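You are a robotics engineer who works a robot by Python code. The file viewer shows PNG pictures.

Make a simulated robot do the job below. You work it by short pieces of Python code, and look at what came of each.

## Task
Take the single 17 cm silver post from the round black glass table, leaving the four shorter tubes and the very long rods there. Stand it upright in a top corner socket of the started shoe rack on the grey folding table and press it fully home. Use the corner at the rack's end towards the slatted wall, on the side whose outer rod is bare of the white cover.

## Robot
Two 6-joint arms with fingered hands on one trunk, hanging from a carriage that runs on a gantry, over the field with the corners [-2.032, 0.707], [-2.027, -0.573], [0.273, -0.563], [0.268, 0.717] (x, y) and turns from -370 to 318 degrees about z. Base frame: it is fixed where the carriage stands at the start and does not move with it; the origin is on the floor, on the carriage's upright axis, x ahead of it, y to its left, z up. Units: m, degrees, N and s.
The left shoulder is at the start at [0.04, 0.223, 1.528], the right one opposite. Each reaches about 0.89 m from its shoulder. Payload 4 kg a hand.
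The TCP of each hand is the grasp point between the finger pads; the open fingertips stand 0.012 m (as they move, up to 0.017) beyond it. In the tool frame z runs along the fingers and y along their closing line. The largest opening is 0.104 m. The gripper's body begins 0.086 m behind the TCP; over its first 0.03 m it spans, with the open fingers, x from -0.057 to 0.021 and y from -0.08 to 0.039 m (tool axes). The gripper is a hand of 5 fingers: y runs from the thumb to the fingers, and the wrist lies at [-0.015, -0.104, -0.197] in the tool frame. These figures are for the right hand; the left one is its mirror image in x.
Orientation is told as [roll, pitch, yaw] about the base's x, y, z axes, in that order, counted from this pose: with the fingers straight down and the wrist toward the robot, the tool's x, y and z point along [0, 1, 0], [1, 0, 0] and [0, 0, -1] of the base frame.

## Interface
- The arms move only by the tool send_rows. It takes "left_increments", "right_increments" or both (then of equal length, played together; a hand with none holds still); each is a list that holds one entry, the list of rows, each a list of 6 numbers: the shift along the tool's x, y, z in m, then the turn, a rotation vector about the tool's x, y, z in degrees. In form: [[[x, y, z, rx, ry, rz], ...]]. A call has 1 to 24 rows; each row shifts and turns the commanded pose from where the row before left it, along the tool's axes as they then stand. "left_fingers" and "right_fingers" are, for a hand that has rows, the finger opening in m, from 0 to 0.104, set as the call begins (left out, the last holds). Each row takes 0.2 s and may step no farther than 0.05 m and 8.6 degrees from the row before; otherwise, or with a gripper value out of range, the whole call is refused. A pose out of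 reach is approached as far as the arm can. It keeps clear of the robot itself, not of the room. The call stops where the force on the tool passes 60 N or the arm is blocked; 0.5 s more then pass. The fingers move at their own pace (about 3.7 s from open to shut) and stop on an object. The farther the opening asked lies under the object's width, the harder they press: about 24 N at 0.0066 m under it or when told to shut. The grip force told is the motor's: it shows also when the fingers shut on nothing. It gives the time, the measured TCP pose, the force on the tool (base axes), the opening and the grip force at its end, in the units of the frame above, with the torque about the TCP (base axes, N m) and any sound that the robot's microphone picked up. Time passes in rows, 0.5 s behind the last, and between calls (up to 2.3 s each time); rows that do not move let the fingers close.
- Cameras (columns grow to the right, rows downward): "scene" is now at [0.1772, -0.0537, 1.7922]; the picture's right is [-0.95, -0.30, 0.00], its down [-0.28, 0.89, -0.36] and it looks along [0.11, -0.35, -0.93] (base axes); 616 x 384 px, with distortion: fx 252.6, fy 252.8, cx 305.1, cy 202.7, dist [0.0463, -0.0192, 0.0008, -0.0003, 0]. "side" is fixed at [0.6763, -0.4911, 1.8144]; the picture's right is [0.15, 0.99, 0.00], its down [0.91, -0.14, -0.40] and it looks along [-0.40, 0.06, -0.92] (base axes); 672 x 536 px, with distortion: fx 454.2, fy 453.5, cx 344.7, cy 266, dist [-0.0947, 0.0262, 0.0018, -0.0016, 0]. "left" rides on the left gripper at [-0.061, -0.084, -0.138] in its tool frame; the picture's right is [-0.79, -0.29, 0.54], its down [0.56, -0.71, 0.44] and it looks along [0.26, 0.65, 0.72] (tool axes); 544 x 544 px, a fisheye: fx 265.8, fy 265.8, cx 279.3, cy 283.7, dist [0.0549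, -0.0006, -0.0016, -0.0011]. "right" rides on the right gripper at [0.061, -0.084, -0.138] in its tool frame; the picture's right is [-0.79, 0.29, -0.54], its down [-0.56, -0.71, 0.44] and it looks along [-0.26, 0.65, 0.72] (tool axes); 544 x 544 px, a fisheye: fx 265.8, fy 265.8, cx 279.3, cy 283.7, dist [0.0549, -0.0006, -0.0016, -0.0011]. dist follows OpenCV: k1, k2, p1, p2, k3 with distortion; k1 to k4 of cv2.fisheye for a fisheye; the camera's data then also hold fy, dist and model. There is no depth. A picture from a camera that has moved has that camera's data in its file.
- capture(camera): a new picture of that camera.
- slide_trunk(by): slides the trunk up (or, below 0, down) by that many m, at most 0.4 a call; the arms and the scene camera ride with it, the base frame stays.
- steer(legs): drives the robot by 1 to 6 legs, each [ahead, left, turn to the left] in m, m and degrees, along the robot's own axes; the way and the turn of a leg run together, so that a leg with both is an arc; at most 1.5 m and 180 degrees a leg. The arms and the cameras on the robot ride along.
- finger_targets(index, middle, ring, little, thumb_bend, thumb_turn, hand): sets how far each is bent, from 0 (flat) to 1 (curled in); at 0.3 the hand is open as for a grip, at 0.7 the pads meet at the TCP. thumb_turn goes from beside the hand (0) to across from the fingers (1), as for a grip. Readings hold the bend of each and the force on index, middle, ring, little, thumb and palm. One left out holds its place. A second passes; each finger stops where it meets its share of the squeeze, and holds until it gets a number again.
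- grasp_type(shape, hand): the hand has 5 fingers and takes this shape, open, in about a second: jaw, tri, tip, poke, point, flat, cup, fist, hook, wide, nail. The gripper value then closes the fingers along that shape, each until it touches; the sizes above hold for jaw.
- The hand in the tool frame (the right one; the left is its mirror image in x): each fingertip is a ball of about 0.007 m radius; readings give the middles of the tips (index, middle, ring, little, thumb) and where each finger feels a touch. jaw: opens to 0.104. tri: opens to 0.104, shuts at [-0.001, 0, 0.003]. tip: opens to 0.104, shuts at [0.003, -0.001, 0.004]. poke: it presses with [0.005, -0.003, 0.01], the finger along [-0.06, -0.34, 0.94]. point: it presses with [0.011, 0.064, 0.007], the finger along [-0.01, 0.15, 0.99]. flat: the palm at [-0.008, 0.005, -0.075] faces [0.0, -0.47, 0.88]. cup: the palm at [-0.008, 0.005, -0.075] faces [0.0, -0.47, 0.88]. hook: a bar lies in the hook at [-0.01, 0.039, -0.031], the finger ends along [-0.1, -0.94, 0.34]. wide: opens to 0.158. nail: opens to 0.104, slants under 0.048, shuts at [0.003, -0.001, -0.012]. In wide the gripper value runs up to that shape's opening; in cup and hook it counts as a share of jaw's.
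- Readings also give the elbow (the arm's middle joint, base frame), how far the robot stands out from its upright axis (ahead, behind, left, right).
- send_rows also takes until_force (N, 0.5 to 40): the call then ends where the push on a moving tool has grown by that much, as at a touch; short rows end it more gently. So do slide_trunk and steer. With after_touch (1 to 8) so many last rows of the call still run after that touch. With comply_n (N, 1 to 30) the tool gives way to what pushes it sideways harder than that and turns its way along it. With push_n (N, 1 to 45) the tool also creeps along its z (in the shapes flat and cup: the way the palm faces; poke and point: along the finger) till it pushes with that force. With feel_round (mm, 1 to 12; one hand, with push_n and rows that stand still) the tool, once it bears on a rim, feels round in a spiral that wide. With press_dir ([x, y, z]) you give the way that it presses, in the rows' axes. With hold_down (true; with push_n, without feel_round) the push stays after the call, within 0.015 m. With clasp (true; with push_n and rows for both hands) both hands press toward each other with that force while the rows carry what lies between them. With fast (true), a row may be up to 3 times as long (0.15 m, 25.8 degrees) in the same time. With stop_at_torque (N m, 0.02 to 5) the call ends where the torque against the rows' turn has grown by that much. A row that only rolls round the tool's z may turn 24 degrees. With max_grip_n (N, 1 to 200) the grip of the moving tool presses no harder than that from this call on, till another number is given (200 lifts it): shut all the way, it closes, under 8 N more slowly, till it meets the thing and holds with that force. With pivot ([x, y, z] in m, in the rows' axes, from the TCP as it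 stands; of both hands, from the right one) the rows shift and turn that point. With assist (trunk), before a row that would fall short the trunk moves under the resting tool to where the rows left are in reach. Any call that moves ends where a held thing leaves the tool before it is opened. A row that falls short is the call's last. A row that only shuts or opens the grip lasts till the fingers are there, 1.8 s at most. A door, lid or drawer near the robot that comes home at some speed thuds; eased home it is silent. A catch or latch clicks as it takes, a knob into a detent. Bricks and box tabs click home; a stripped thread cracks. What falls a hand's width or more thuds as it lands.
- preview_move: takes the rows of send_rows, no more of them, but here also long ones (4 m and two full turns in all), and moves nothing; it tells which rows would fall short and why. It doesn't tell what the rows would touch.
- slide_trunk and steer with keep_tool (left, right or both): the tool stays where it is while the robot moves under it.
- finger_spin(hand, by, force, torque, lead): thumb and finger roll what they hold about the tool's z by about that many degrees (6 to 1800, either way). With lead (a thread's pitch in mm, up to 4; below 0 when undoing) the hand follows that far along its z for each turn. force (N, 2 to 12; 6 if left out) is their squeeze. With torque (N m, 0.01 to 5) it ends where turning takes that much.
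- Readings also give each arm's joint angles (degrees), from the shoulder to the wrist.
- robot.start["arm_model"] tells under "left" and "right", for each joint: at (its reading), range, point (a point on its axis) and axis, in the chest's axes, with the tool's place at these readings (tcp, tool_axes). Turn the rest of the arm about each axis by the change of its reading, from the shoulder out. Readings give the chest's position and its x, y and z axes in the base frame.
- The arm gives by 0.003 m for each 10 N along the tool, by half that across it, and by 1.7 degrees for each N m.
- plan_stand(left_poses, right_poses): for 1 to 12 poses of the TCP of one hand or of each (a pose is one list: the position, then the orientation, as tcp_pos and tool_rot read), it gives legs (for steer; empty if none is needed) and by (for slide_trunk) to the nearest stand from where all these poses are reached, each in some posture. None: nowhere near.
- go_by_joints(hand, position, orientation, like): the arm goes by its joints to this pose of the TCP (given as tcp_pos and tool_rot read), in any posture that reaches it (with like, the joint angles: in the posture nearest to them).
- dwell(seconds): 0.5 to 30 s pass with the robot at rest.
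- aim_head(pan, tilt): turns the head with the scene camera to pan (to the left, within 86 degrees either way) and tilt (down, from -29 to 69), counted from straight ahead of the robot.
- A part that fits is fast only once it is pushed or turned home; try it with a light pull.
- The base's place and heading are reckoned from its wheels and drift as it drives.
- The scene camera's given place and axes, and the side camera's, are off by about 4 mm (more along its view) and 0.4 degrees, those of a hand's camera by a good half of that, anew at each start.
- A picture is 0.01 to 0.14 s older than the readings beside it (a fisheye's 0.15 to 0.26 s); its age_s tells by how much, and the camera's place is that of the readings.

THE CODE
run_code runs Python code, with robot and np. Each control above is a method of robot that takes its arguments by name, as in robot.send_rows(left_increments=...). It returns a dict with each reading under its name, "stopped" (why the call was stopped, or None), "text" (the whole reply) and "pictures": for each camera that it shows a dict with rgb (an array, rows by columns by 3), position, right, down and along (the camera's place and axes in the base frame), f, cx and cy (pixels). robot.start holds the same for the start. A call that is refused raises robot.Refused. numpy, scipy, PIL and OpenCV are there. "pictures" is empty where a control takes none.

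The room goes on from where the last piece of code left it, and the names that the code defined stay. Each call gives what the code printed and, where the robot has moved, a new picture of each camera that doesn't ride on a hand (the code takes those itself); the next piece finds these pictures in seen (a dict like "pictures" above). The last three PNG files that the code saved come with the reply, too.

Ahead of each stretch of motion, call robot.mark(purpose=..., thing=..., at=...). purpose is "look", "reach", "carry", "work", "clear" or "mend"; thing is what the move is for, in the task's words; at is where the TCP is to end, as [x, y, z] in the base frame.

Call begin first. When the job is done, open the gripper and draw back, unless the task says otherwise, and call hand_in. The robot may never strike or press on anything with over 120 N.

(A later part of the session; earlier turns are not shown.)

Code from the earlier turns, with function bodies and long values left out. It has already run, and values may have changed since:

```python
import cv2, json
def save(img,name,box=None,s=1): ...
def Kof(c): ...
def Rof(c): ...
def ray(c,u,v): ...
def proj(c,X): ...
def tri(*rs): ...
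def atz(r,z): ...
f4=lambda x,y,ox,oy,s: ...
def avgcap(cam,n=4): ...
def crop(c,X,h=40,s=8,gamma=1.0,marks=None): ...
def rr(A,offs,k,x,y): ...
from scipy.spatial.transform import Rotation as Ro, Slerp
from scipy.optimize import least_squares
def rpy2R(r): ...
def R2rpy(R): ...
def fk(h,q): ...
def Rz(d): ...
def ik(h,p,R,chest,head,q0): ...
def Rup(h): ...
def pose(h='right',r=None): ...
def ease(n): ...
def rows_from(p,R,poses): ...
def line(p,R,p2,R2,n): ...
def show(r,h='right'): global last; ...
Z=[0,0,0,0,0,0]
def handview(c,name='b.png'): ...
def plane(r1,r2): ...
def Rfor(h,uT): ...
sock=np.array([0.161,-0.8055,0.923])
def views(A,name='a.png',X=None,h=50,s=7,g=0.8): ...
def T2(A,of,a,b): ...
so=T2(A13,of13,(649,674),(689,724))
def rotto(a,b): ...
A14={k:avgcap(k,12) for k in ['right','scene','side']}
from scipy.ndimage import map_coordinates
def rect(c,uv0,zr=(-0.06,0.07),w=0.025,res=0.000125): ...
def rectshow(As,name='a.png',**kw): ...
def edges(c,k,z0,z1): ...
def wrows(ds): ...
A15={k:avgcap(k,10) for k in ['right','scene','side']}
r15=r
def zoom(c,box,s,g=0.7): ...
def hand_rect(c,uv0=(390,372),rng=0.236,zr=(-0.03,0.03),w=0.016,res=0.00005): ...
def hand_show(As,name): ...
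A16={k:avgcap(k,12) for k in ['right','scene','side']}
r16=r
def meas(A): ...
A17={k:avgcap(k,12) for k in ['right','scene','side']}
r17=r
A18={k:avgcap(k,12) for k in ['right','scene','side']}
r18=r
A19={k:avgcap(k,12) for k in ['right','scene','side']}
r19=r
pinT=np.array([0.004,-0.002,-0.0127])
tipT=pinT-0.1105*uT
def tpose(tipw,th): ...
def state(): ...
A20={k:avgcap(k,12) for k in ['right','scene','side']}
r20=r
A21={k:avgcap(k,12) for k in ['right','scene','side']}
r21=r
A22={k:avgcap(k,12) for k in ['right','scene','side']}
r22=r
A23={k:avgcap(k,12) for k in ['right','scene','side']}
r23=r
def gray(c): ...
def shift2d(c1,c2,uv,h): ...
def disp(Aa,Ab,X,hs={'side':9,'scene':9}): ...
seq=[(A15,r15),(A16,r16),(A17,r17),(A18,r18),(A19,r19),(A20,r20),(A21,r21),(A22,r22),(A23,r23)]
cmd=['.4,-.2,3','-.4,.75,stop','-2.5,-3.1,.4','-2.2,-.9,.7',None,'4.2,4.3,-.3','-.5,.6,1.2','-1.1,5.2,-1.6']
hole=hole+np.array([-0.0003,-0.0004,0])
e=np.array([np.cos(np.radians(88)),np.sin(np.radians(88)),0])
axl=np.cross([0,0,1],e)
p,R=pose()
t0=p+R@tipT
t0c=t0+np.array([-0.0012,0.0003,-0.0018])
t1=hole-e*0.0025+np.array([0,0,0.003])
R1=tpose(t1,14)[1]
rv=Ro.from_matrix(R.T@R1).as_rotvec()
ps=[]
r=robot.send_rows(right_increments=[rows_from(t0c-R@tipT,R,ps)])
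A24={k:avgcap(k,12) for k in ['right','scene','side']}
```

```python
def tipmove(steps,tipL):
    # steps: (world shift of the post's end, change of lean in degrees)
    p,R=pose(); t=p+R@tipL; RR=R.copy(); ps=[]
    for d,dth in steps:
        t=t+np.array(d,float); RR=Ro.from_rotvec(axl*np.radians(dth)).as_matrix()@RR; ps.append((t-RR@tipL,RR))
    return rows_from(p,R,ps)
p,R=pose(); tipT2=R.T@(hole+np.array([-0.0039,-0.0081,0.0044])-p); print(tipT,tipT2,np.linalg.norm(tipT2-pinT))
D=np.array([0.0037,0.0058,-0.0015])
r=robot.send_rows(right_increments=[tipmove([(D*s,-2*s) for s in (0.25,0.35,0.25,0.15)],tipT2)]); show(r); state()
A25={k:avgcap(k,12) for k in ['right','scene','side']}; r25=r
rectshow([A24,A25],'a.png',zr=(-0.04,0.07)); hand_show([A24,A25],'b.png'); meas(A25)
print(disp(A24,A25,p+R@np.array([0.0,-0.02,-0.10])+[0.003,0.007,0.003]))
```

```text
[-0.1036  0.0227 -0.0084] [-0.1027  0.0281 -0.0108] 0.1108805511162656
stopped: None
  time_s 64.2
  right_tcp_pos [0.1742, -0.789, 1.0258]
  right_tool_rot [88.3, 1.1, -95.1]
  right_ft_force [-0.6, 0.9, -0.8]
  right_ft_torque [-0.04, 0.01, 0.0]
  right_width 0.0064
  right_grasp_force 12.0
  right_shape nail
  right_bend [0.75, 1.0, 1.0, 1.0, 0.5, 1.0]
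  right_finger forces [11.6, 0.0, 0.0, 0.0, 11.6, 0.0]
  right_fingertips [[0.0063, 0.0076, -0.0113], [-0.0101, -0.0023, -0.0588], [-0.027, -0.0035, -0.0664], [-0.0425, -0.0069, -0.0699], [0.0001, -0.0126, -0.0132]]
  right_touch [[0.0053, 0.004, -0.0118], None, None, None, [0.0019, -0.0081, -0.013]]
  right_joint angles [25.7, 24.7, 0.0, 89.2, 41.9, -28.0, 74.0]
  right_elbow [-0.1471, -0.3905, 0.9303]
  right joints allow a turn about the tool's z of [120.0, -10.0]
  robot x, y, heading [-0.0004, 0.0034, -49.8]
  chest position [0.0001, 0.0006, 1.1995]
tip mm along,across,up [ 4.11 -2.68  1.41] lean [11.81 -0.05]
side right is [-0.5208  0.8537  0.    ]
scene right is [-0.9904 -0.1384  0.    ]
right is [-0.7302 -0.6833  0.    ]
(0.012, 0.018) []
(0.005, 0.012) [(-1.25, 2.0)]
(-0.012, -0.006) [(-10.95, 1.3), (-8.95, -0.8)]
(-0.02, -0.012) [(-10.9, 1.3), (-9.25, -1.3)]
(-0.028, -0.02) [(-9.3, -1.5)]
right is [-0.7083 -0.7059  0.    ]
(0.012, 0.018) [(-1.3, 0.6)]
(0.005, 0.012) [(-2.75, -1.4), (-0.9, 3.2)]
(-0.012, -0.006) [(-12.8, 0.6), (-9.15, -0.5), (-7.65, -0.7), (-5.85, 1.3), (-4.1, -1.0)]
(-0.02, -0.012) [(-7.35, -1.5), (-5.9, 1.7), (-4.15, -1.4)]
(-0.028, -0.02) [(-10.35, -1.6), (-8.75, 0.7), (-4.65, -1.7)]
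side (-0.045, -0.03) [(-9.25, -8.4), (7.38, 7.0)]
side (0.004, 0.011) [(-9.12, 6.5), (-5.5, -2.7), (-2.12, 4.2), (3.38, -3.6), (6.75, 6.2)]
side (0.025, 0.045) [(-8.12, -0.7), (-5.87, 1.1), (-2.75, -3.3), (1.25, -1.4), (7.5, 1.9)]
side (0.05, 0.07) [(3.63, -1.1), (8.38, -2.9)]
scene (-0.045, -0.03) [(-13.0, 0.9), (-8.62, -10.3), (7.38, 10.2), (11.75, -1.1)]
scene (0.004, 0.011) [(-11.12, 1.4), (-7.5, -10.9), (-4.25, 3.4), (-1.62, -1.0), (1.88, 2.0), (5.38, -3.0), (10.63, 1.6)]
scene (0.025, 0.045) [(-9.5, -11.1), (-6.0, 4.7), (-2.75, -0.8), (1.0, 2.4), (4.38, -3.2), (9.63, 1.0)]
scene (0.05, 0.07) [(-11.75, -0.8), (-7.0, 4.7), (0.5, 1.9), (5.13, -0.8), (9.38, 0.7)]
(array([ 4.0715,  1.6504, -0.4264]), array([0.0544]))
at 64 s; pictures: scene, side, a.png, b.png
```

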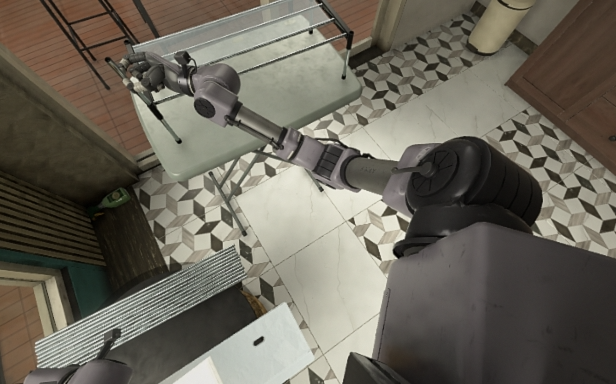

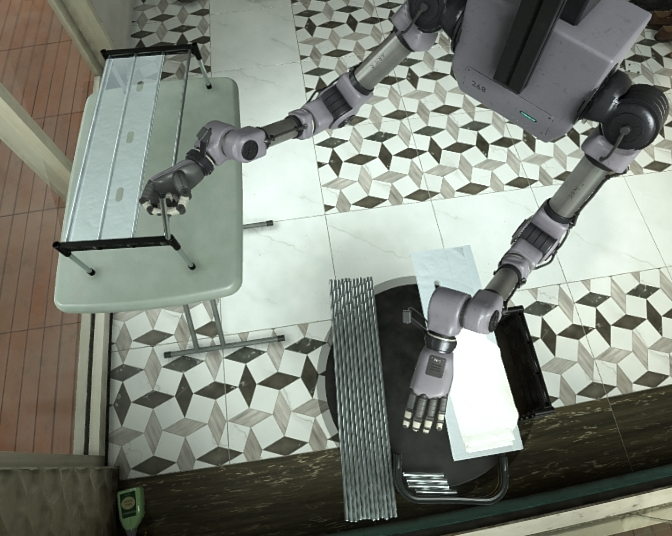

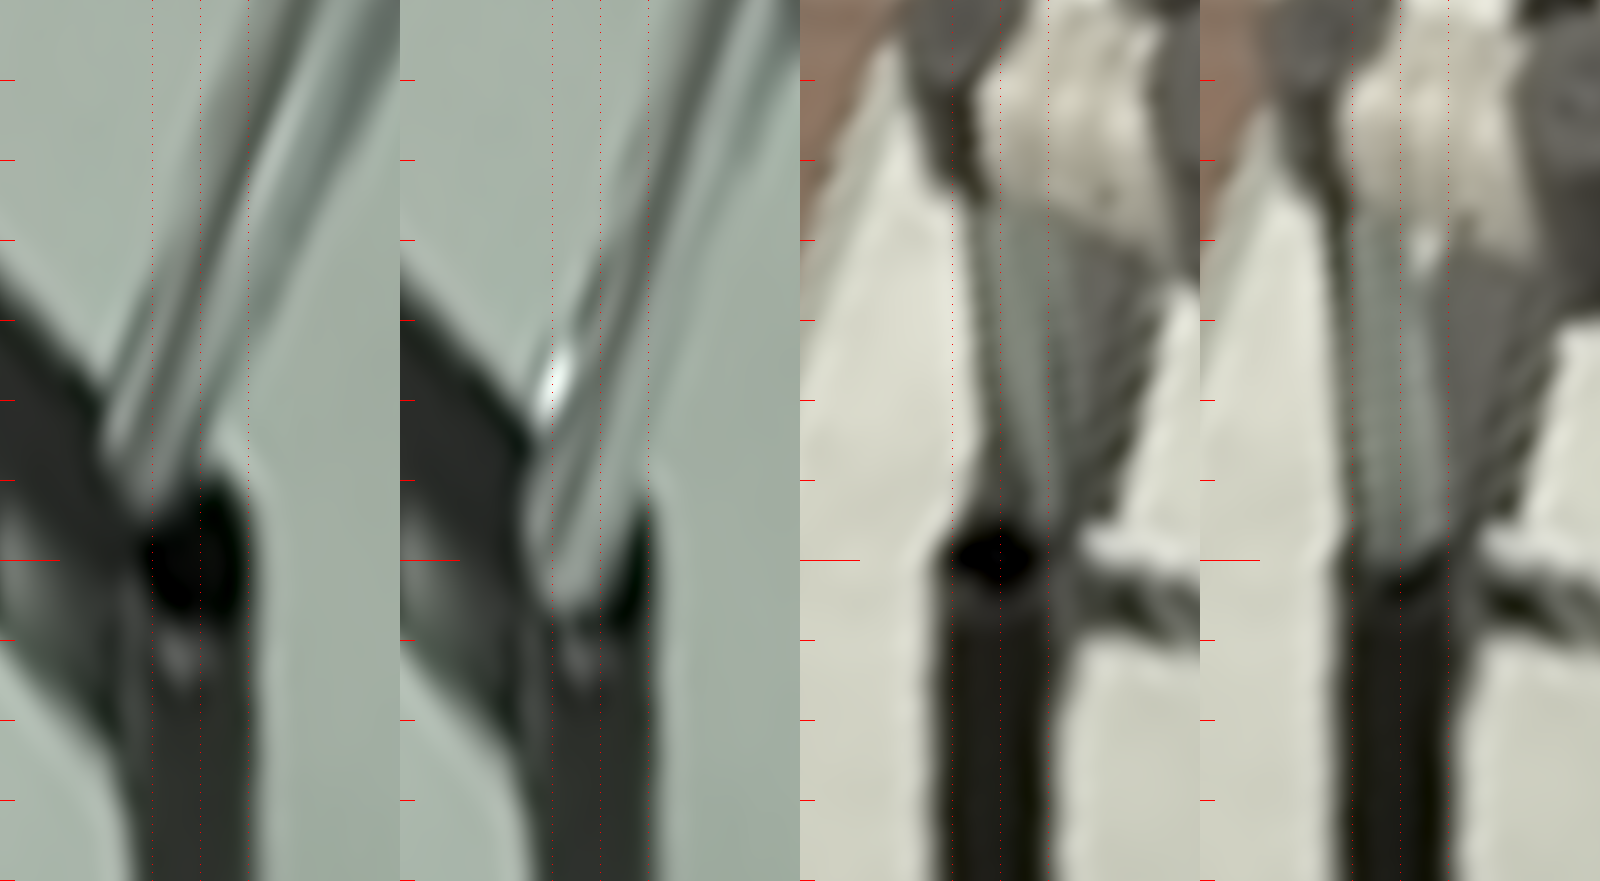

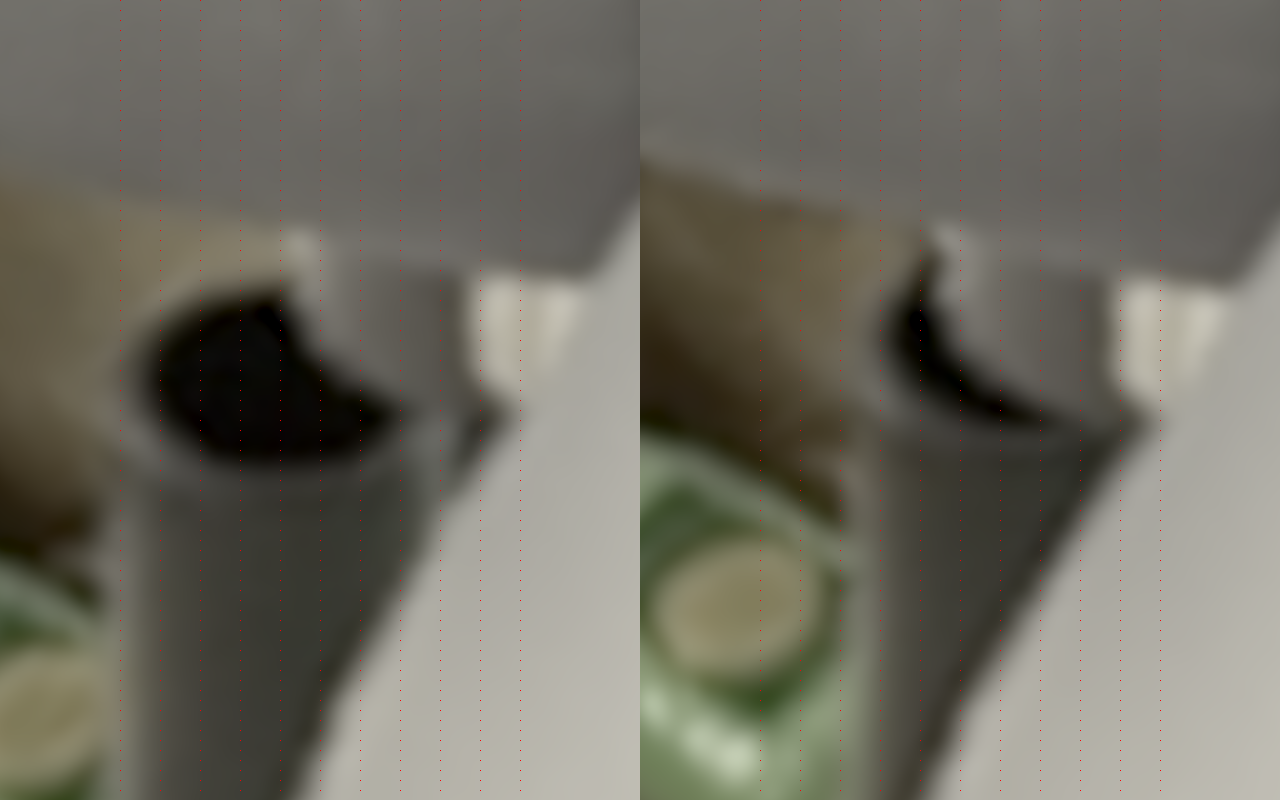

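```python
robot.mark(purpose='work',thing='17 cm silver post into the top corner socket',at=[0.174,-0.784,1.023])
st=[[-0.0001,0.0003,-0.001],[-0.0001,0.0003,-0.001],[-0.0001,0.0003,-0.0008],[0,0.0005,-0.0002]]+[[0,0.0008,-0.00005]]*5
r=robot.send_rows(right_increments=[wrows(st)+[Z]*2]); show(r); state()
A26={k:avgcap(k,12) for k in ['right','scene','side']}; r26=r
rectshow([A25,A26],'a.png',zr=(-0.04,0.07)); hand_show([A25,A26],'b.png'); meas(A26)
p,R=pose('right',r25); print(disp(A25,A26,p+R@np.array([0.0,-0.02,-0.10])+[0.003,0.007,0.003]))
```

```text
stopped: None
  time_s 66.5
  right_tcp_pos [0.1732, -0.7829, 1.0218]
  right_tool_rot [88.2, 1.0, -95.1]
  right_ft_force [-0.1, 0.6, 0.1]
  right_mean force [-0.42, -0.53, 0.46]
  right_ft_torque [0.0, -0.02, 0.03]
  right_width 0.0064
  right_grasp_force 11.6
  right_shape nail
  right_bend [0.75, 1.0, 1.0, 1.0, 0.5, 1.0]
  right_finger forces [11.7, 0.0, 0.0, 0.0, 11.6, 0.1]
  right_fingertips [[0.0063, 0.0076, -0.0113], [-0.0101, -0.0023, -0.0588], [-0.027, -0.0035, -0.0664], [-0.0425, -0.0069, -0.0699], [0.0001, -0.0126, -0.0132]]
  right_touch [[0.0052, 0.0035, -0.0122], None, None, None, [0.0013, -0.0079, -0.0136]]
  right_joint angles [24.4, 24.6, 0.0, 90.5, 40.9, -27.8, 75.0]
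  right_elbow [-0.1494, -0.3909, 0.9274]
  right joints allow a turn about the tool's z of [130.0, -10.0]
  robot x, y, heading [-0.0004, 0.0034, -49.8]
  chest position [-0.0, 0.0005, 1.1995]
tip mm along,across,up [10.   -1.28 -2.53] lean [11.91 -0.15]
side right is [-0.5208  0.8537  0.    ]
scene right is [-0.9904 -0.1383  0.    ]
right is [-0.7083 -0.7059  0.    ]
(0.012, 0.018) [(-1.3, 0.6)]
(0.005, 0.012) [(-2.75, -1.4), (-0.9, 3.2)]
(-0.012, -0.006) [(-12.8, 0.6), (-9.15, -0.5), (-7.65, -0.7), (-5.85, 1.3), (-4.1, -1.0)]
(-0.02, -0.012) [(-7.35, -1.5), (-5.9, 1.7), (-4.15, -1.4)]
(-0.028, -0.02) [(-10.35, -1.6), (-8.75, 0.7), (-4.65, -1.7)]
right is [-0.7103 -0.7039  0.    ]
(0.012, 0.018) [(-10.95, 0.7), (-9.55, -0.7)]
(0.005, 0.012) [(-1.1, 1.3)]
(-0.012, -0.006) [(-11.65, 0.7), (-7.65, 0.6), (-4.85, -1.2), (-0.7, 1.1)]
(-0.02, -0.012) [(-12.2, 0.6), (-10.65, -0.6), (-5.25, -0.9), (-2.35, 0.9)]
(-0.028, -0.02) [(-11.1, 1.1), (-7.8, -1.5), (-6.3, 0.6), (-1.65, 1.2)]
side (-0.045, -0.03) [(-8.87, -8.0), (7.5, 7.0)]
side (0.004, 0.011) [(-4.62, 5.2), (-0.25, -3.8), (3.13, 5.9), (6.13, -1.8), (9.25, 1.8)]
side (0.025, 0.045) [(-4.62, 2.9), (-0.12, -3.7), (3.13, 2.8), (6.88, -4.6)]
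side (0.05, 0.07) [(7.38, 1.1), (10.5, -2.7)]
scene (-0.045, -0.03) [(-13.0, 0.9), (-8.75, -10.3), (7.25, 10.2), (11.75, -1.1)]
scene (0.004, 0.011) [(-10.87, 1.2), (-7.37, -10.8), (-4.37, 4.6), (-2.0, -1.4), (2.88, -3.1), (8.25, -1.4), (10.75, 1.2)]
scene (0.025, 0.045) [(-9.37, -5.9), (-5.75, 4.7), (-0.37, -0.8), (2.38, 0.9), (5.5, -0.6), (8.88, 1.2)]
scene (0.05, 0.07) [(-11.0, -1.2), (-5.0, 1.1), (-0.25, 6.3)]
(array([-1.1323,  6.2133, -2.6685]), array([0.0213]))
at 67 s; pictures: scene, side, a.png, b.png
```

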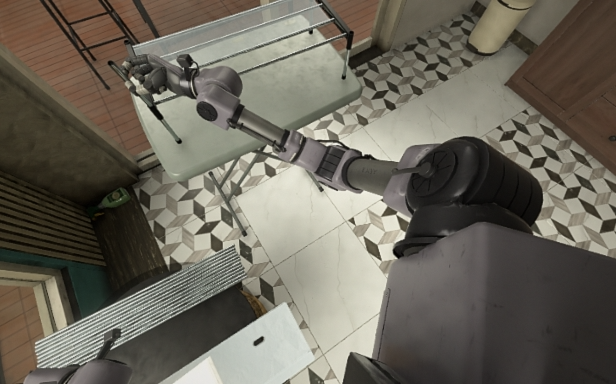

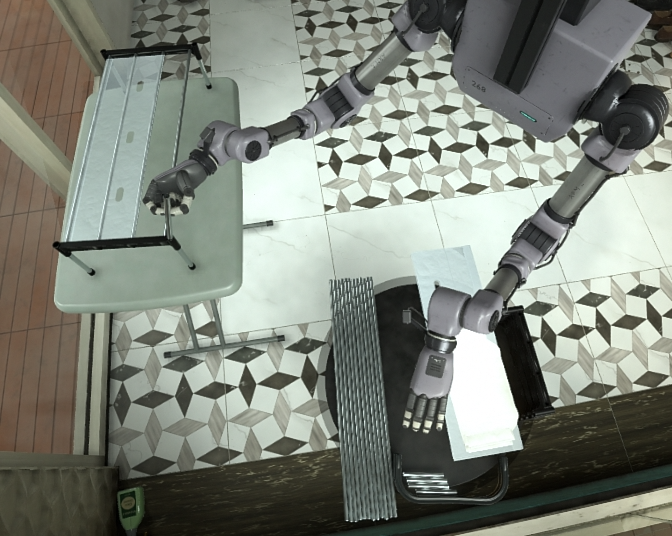

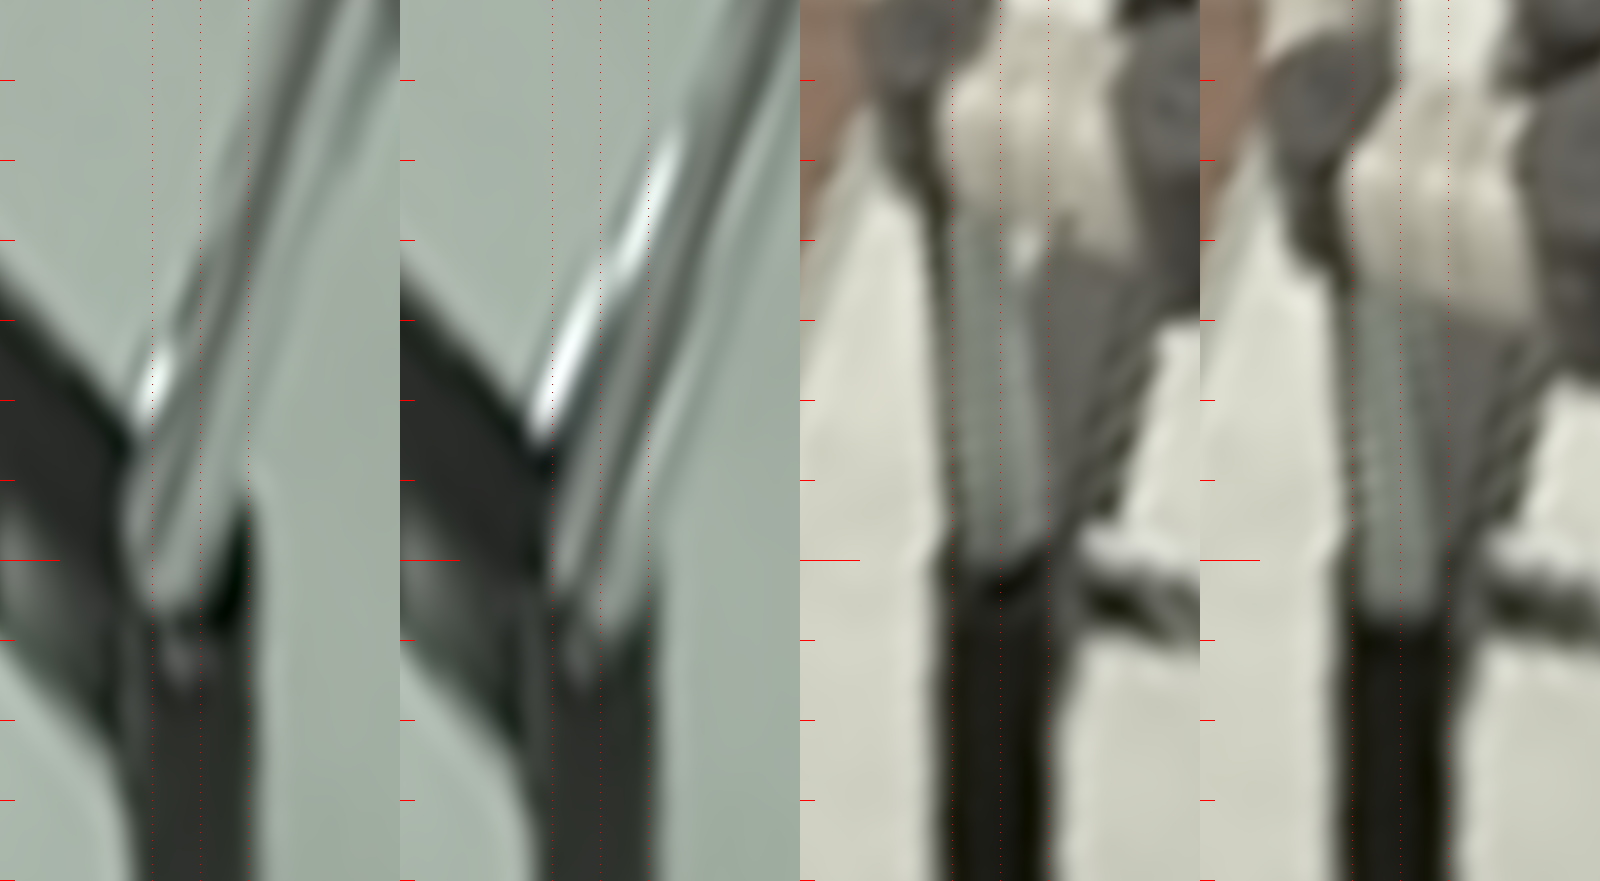

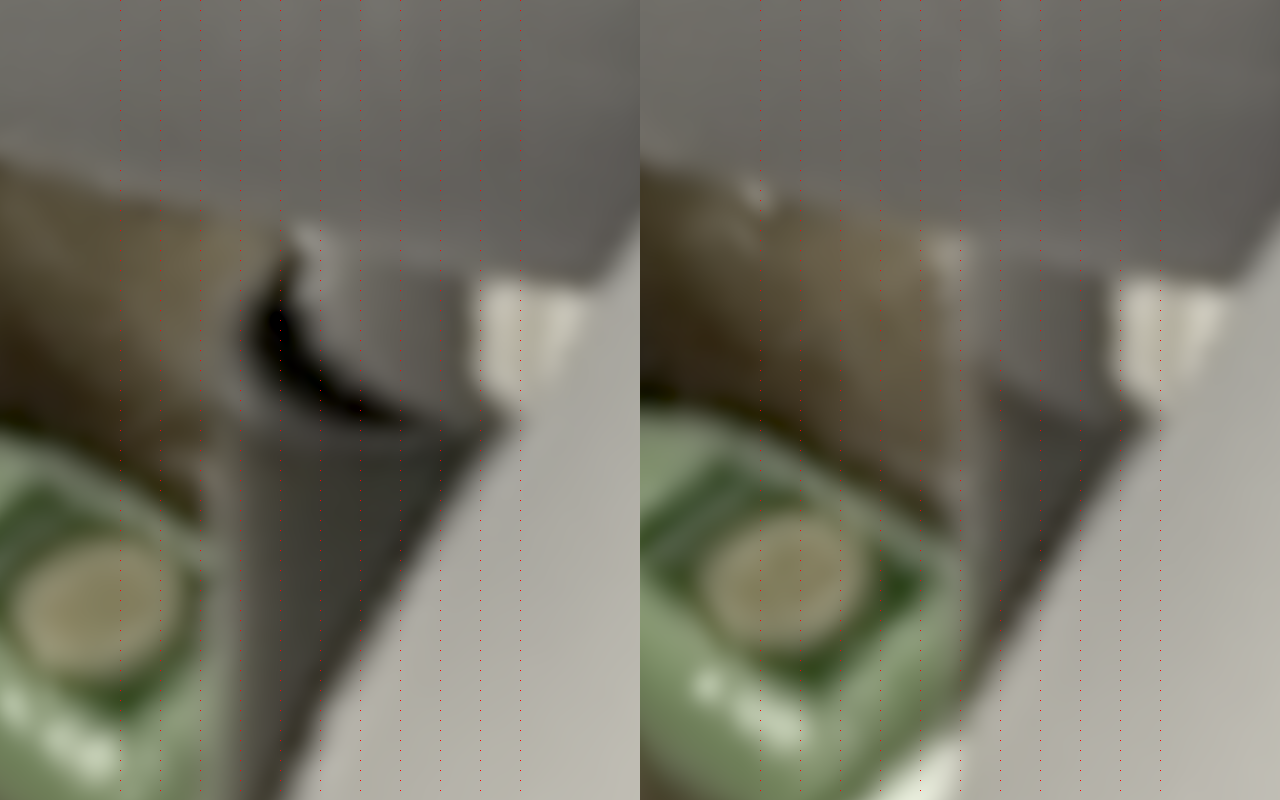

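```python
dn=np.array([-0.02,-0.22,-0.975])
r=robot.send_rows(right_increments=[wrows([dn*0.0006]*10)],until_force=2.5); show(r); state()
A27={k:avgcap(k,12) for k in ['right','scene','side']}; r27=r
rectshow([A26,A27],'a.png',zr=(-0.04,0.07)); hand_show([A26,A27],'b.png'); meas(A27)
p,R=pose('right',r26)
for loc in ([0.0,-0.02,-0.10],[0,-0.045,-0.035],[0.008,0.035,-0.03]): print(disp(A26,A27,p+R@np.array(loc)+[0.003,0.007,0.003]))
uT2=(pinT-tipT2)/np.linalg.norm(pinT-tipT2)
print('post top',disp(A26,A27,p+R@(pinT+0.058*uT2)+[0.003,0.007,0.003],{'side':3,'scene':3}))
of27=views(A27,'c.png',X=sock+[0,0.02,0.08],h=45,s=8)
```

```text
stopped: stopped in row 10 (right hand): the force on the tool changed by as much as was asked; the commanded pose now lies on the row's line, as far along as the tool got
  time_s 69.6
  right_tcp_pos [0.1731, -0.7847, 1.0174]
  right_tool_rot [88.2, 1.0, -95.1]
  right_ft_force [-0.2, 0.3, 1.4]
  right_ft_torque [-0.02, 0.03, 0.01]
  right_width 0.0064
  right_grasp_force 12.2
  right_shape nail
  right_bend [0.75, 1.0, 1.0, 1.0, 0.5, 1.0]
  right_finger forces [12.0, 0.0, 0.1, 0.1, 11.6, 0.0]
  right_fingertips [[0.0063, 0.0076, -0.0113], [-0.0101, -0.0023, -0.0588], [-0.027, -0.0035, -0.0664], [-0.0425, -0.0069, -0.0699], [0.0001, -0.0126, -0.0132]]
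  right_touch [[0.0054, 0.0045, -0.0122], None, None, None, [0.0018, -0.0082, -0.0133]]
  right_joint angles [24.5, 24.5, 0.0, 89.7, 41.8, -27.2, 73.8]
  right_elbow [-0.1494, -0.3909, 0.9274]
  right joints allow a turn about the tool's z of [130.0, -10.0]
  robot x, y, heading [-0.0004, 0.0034, -49.8]
  chest position [-0.0, 0.0005, 1.1995]
  stopped in row 10 (right hand) the force on the tool changed by as much as was asked; the commanded pose now lies on the row's line, as far along as the tool got
tip mm along,across,up [ 8.2  -1.24 -6.93] lean [11.91 -0.15]
side right is [-0.5208  0.8537  0.    ]
scene right is [-0.9904 -0.1383  0.    ]
right is [-0.7103 -0.7039  0.    ]
(0.012, 0.018) [(-10.95, 0.7), (-9.55, -0.7)]
(0.005, 0.012) [(-1.1, 1.3)]
(-0.012, -0.006) [(-11.65, 0.7), (-7.65, 0.6), (-4.85, -1.2), (-0.7, 1.1)]
(-0.02, -0.012) [(-12.2, 0.6), (-10.65, -0.6), (-5.25, -0.9), (-2.35, 0.9)]
(-0.028, -0.02) [(-11.1, 1.1), (-7.8, -1.5), (-6.3, 0.6), (-1.65, 1.2)]
right is [-0.71   -0.7042  0.    ]
(0.012, 0.018) [(-11.2, 0.5)]
(0.005, 0.012) [(-1.5, 1.3)]
(-0.012, -0.006) [(-12.05, 0.8), (-5.3, -1.3), (-1.5, 1.2)]
(-0.02, -0.012) [(-10.95, -0.7), (-5.6, -0.7), (-3.5, 0.7), (-2.2, 0.6), (-0.15, -1.6)]
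(-0.028, -0.02) [(-11.65, 1.6), (-10.35, -0.6), (-8.05, -1.2), (-2.6, 1.3), (-0.9, -2.9)]
side (-0.045, -0.03) [(-9.25, -8.3), (7.25, 6.9)]
side (0.004, 0.011) [(-4.5, 5.0), (-0.5, -3.4), (2.75, 6.3), (6.0, -2.6), (9.0, 1.8)]
side (0.025, 0.045) [(-7.87, -0.6), (-4.5, 3.0), (-0.75, -3.6), (3.0, 1.9), (6.63, -4.7)]
side (0.05, 0.07) [(7.25, 1.1), (11.0, -1.9)]
scene (-0.045, -0.03) [(-8.75, -10.4), (7.25, 10.1), (11.63, -1.0)]
scene (0.004, 0.011) [(-10.87, 1.1), (-7.37, -10.7), (-4.5, 4.5), (-2.12, -1.6), (2.88, -2.7), (8.25, -1.5), (10.75, 0.9)]
scene (0.025, 0.045) [(-9.87, -3.8), (-6.37, 6.6), (2.13, 1.2), (5.0, -0.6), (9.38, 1.4)]
scene (0.05, 0.07) [(-12.0, -1.6), (-8.37, -0.8), (-4.62, -1.5), (-0.25, 8.2), (3.63, -1.2), (6.38, 0.7), (10.88, -5.2)]
(array([ 0.3016, -1.6826, -5.1912]), array([0.0024]))
(array([ 0.4034, -1.646 , -4.721 ]), array([0.0361]))
(array([ 0.3932, -1.502 , -4.8052]), array([0.0395]))
post top (array([ 0.7642, -1.8986, -4.9124]), array([0.095]))
{'side': (121, 173, 8), 'scene': (87, 39, 8)}
at 70 s; pictures: scene, side, a.png, b.png, c.png
```

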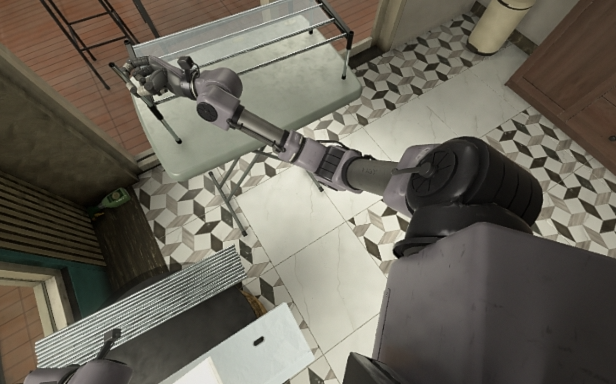

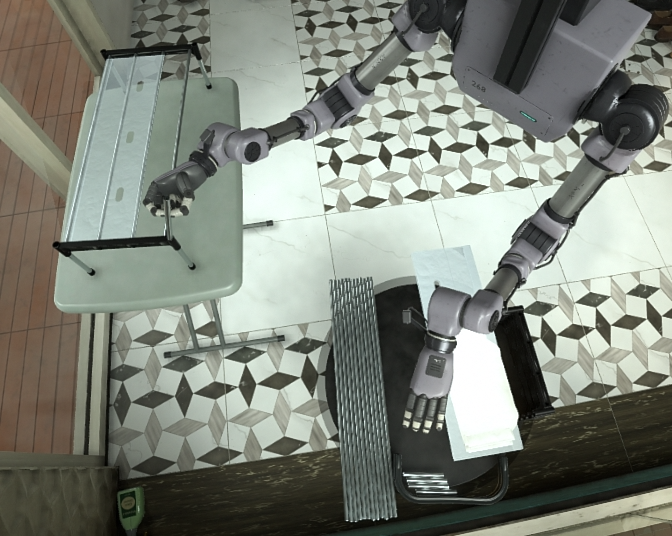

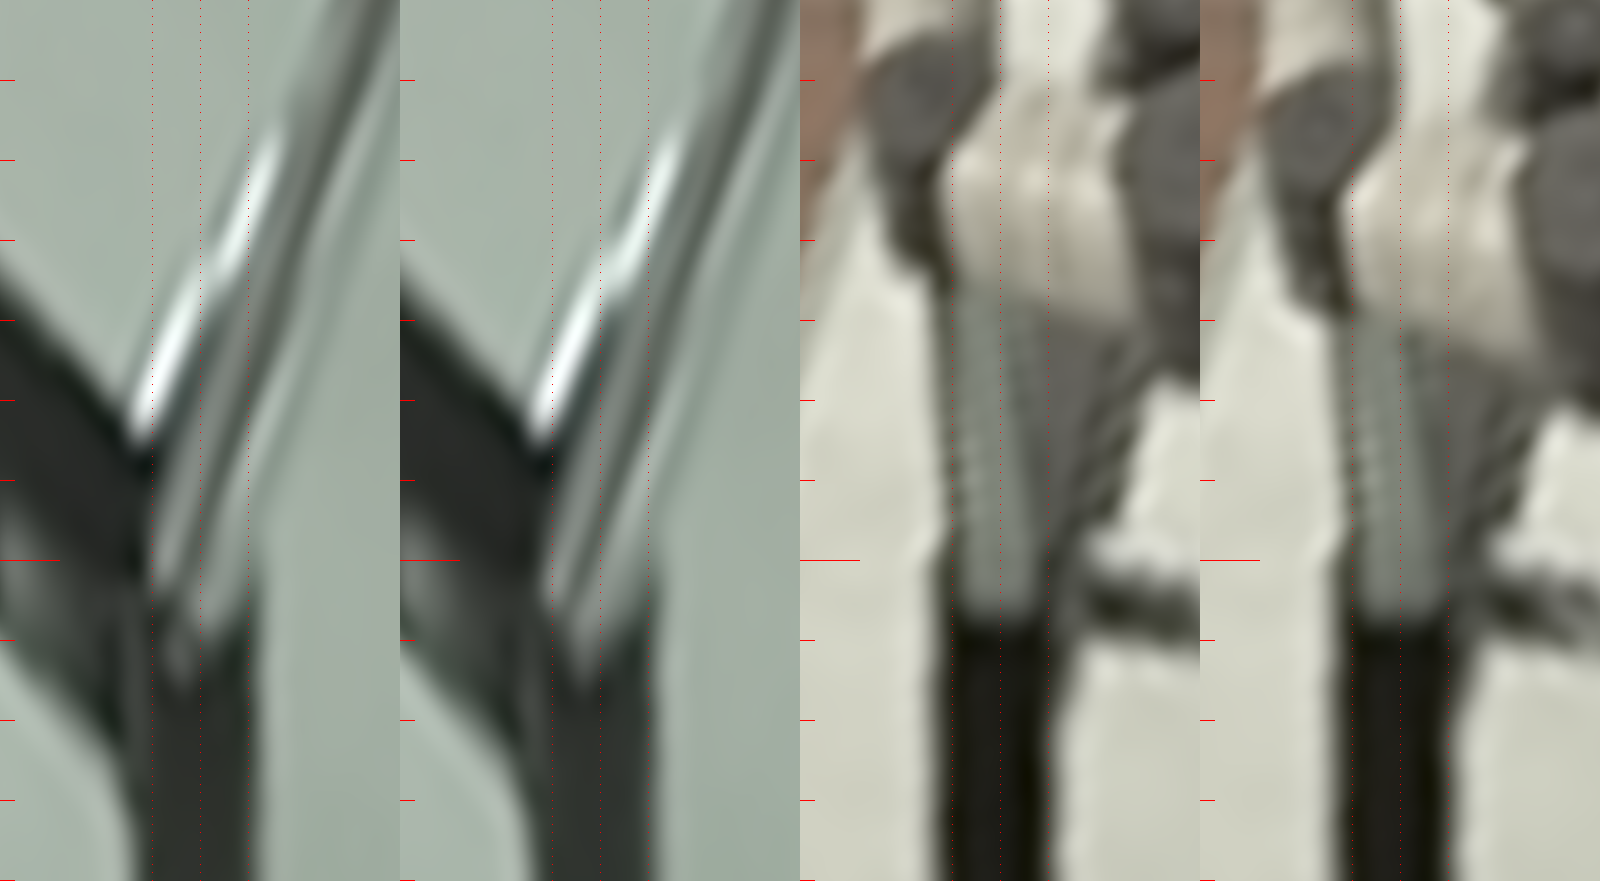

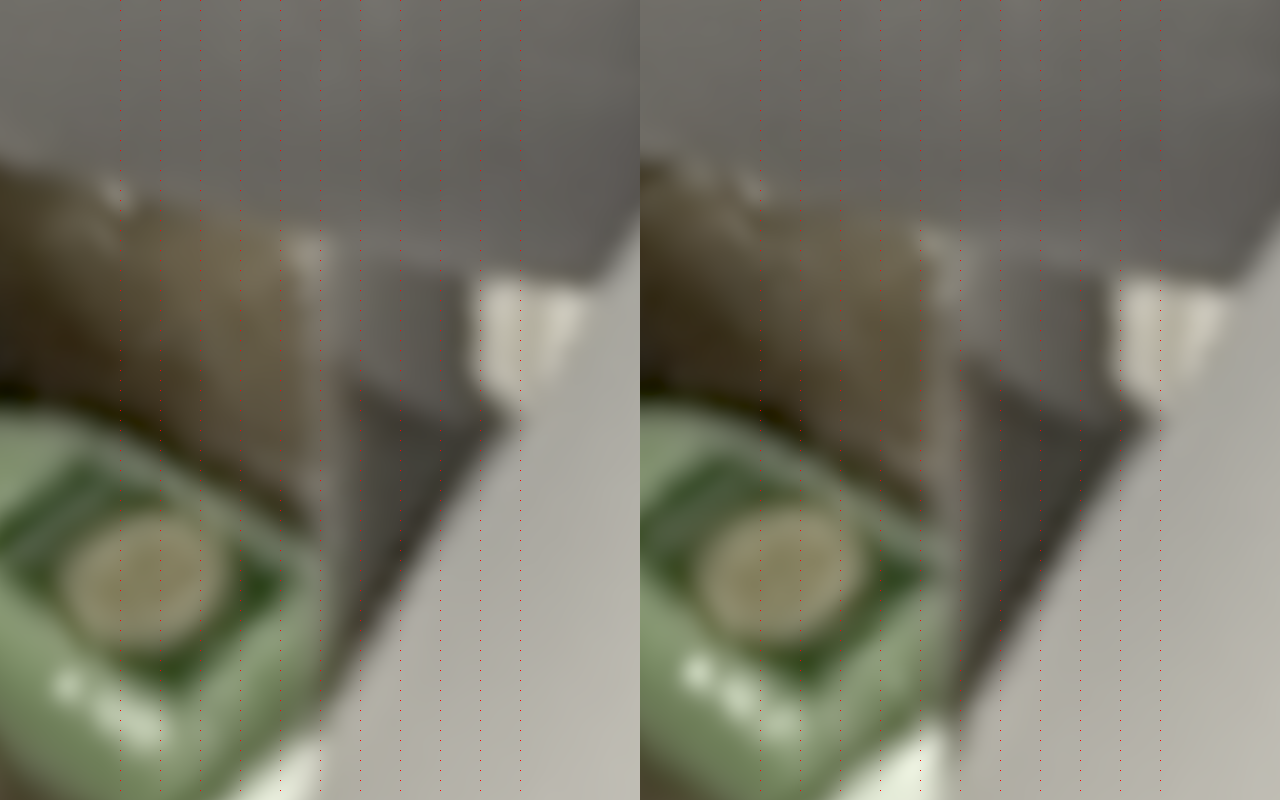

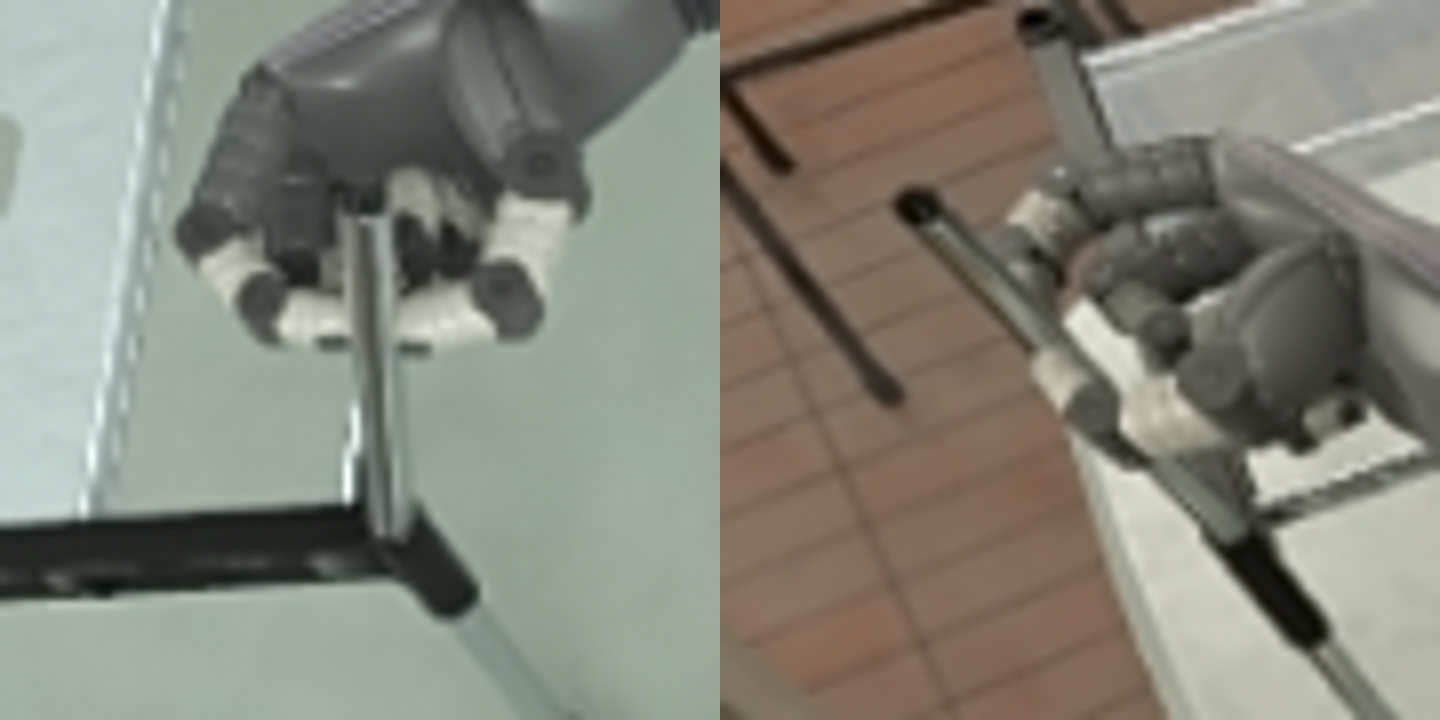

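```python
so_now=so[0]+np.array([-0.0002,-0.0005,-0.001])
top27=T2(A27,of27,(362,197),(914-720,207)); u27=top27[0]-so_now; print(top27,np.linalg.norm(u27),u27/np.linalg.norm(u27))
u27/=np.linalg.norm(u27)
p,R=pose(); pin=p+R@pinT; print('kinematic',(pin-hole)/np.linalg.norm(pin-hole),np.linalg.norm(pin-hole))
L0=0.1058; piv=0.5*(hole+pin-u27*L0); print(piv,hole)
v0=pin-piv; L0=np.linalg.norm(v0); rvw=Ro.from_matrix(rotto(v0,[0,0,1])).as_rotvec(); ps=[]
for s in ease(12):
    Q=Ro.from_rotvec(rvw*s).as_matrix(); RR=Ro.from_rotvec(rvw*s*0.85).as_matrix()@R
    ps.append((piv+Q@v0*(L0-0.001*s-0.002*s*s)/L0-RR@pinT,RR))
for i in range(1,13): ps.append((ps[11][0]+[0,0,-0.0015*i],ps[11][1]))
robot.mark(purpose='work',thing='17 cm silver post into the top corner socket',at=[float(x) for x in ps[-1][0]])
r=robot.send_rows(right_increments=[rows_from(p,R,ps)],until_force=6); show(r); state()
A28={k:avgcap(k,12) for k in ['right','scene','side']}; r28=r
rectshow([A17,A28],'a.png',zr=(-0.06,0.19),res=0.0002,w=0.03); handview(A28['right'],'b.png'); meas(A28)
```

```text
(array([ 0.1651, -0.7572,  1.0806]), [0.0024343073879622857, 0.002434307387962309]) 0.16531442988275838 [0.023  0.2913 0.9564]
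kinematic [0.0247 0.2922 0.956 ] 0.1058449691498728
[ 0.1582 -0.8125  0.9206] [ 0.1581 -0.8126  0.9206]
stopped: stopped in row 18 (right hand): the force on the tool changed by as much as was asked; the commanded pose now lies on the row's line, as far along as the tool got
  time_s 73.7
  right_tcp_pos [0.1715, -0.8158, 1.0161]
  right_tool_rot [87.7, 15.2, -95.3]
  right_ft_force [1.3, -0.3, 1.7]
  right_ft_torque [-0.07, 0.06, -0.01]
  right_width 0.007
  right_grasp_force 12.4
  right_shape nail
  right_bend [0.75, 1.0, 1.0, 1.0, 0.5, 1.0]
  right_finger forces [12.8, 0.0, 0.1, 0.1, 12.8, 0.1]
  right_fingertips [[0.0063, 0.0076, -0.0113], [-0.0101, -0.0023, -0.0588], [-0.027, -0.0035, -0.0664], [-0.0425, -0.0069, -0.0699], [0.0017, -0.0142, -0.0129]]
  right_touch [[0.0048, 0.0043, -0.0124], None, None, None, [0.0043, -0.0095, -0.0132]]
  right_joint angles [30.8, 26.0, 0.0, 84.0, 43.7, -38.0, 83.4]
  right_elbow [-0.1414, -0.4093, 0.9468]
  right joints allow a turn about the tool's z of [90.0, -20.0]
  robot x, y, heading [-0.0004, 0.0034, -49.8]
  chest position [0.0001, 0.0004, 1.1994]
  stopped in row 18 (right hand) the force on the tool changed by as much as was asked; the commanded pose now lies on the row's line, as far along as the tool got
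tip mm along,across,up [  3.16  -1.26 -10.08] lean [-2.3   0.13]
side right is [-0.5208  0.8537  0.    ]
scene right is [-0.9904 -0.1384  0.    ]
side (-0.045, -0.03) [(-6.62, 6.6)]
side (0.004, 0.011) [(-10.0, -3.2), (-5.75, 7.8), (-2.37, -0.7)]
side (0.025, 0.045) [(-9.75, 3.7), (-3.87, 1.7)]
side (0.05, 0.07) [(-11.25, -4.0), (-6.0, 4.7), (-0.75, -1.6), (7.75, 1.9)]
scene (-0.045, -0.03) [(-9.0, 0.6), (-3.87, -8.8), (10.38, 9.8)]
scene (0.004, 0.011) [(-9.0, 1.0), (-5.0, -11.5), (-1.12, 1.5), (2.13, 1.1), (7.38, -2.0), (11.5, 1.5)]
scene (0.025, 0.045) [(-7.37, 1.0), (-3.37, -10.8), (0.38, 4.7), (3.88, -1.4), (8.25, -1.7)]
scene (0.05, 0.07) [(-4.37, -10.0), (-0.25, 5.6), (3.63, -2.8), (7.0, 5.9), (11.5, -4.4)]
at 74 s; pictures: scene, side, a.png, b.png
```

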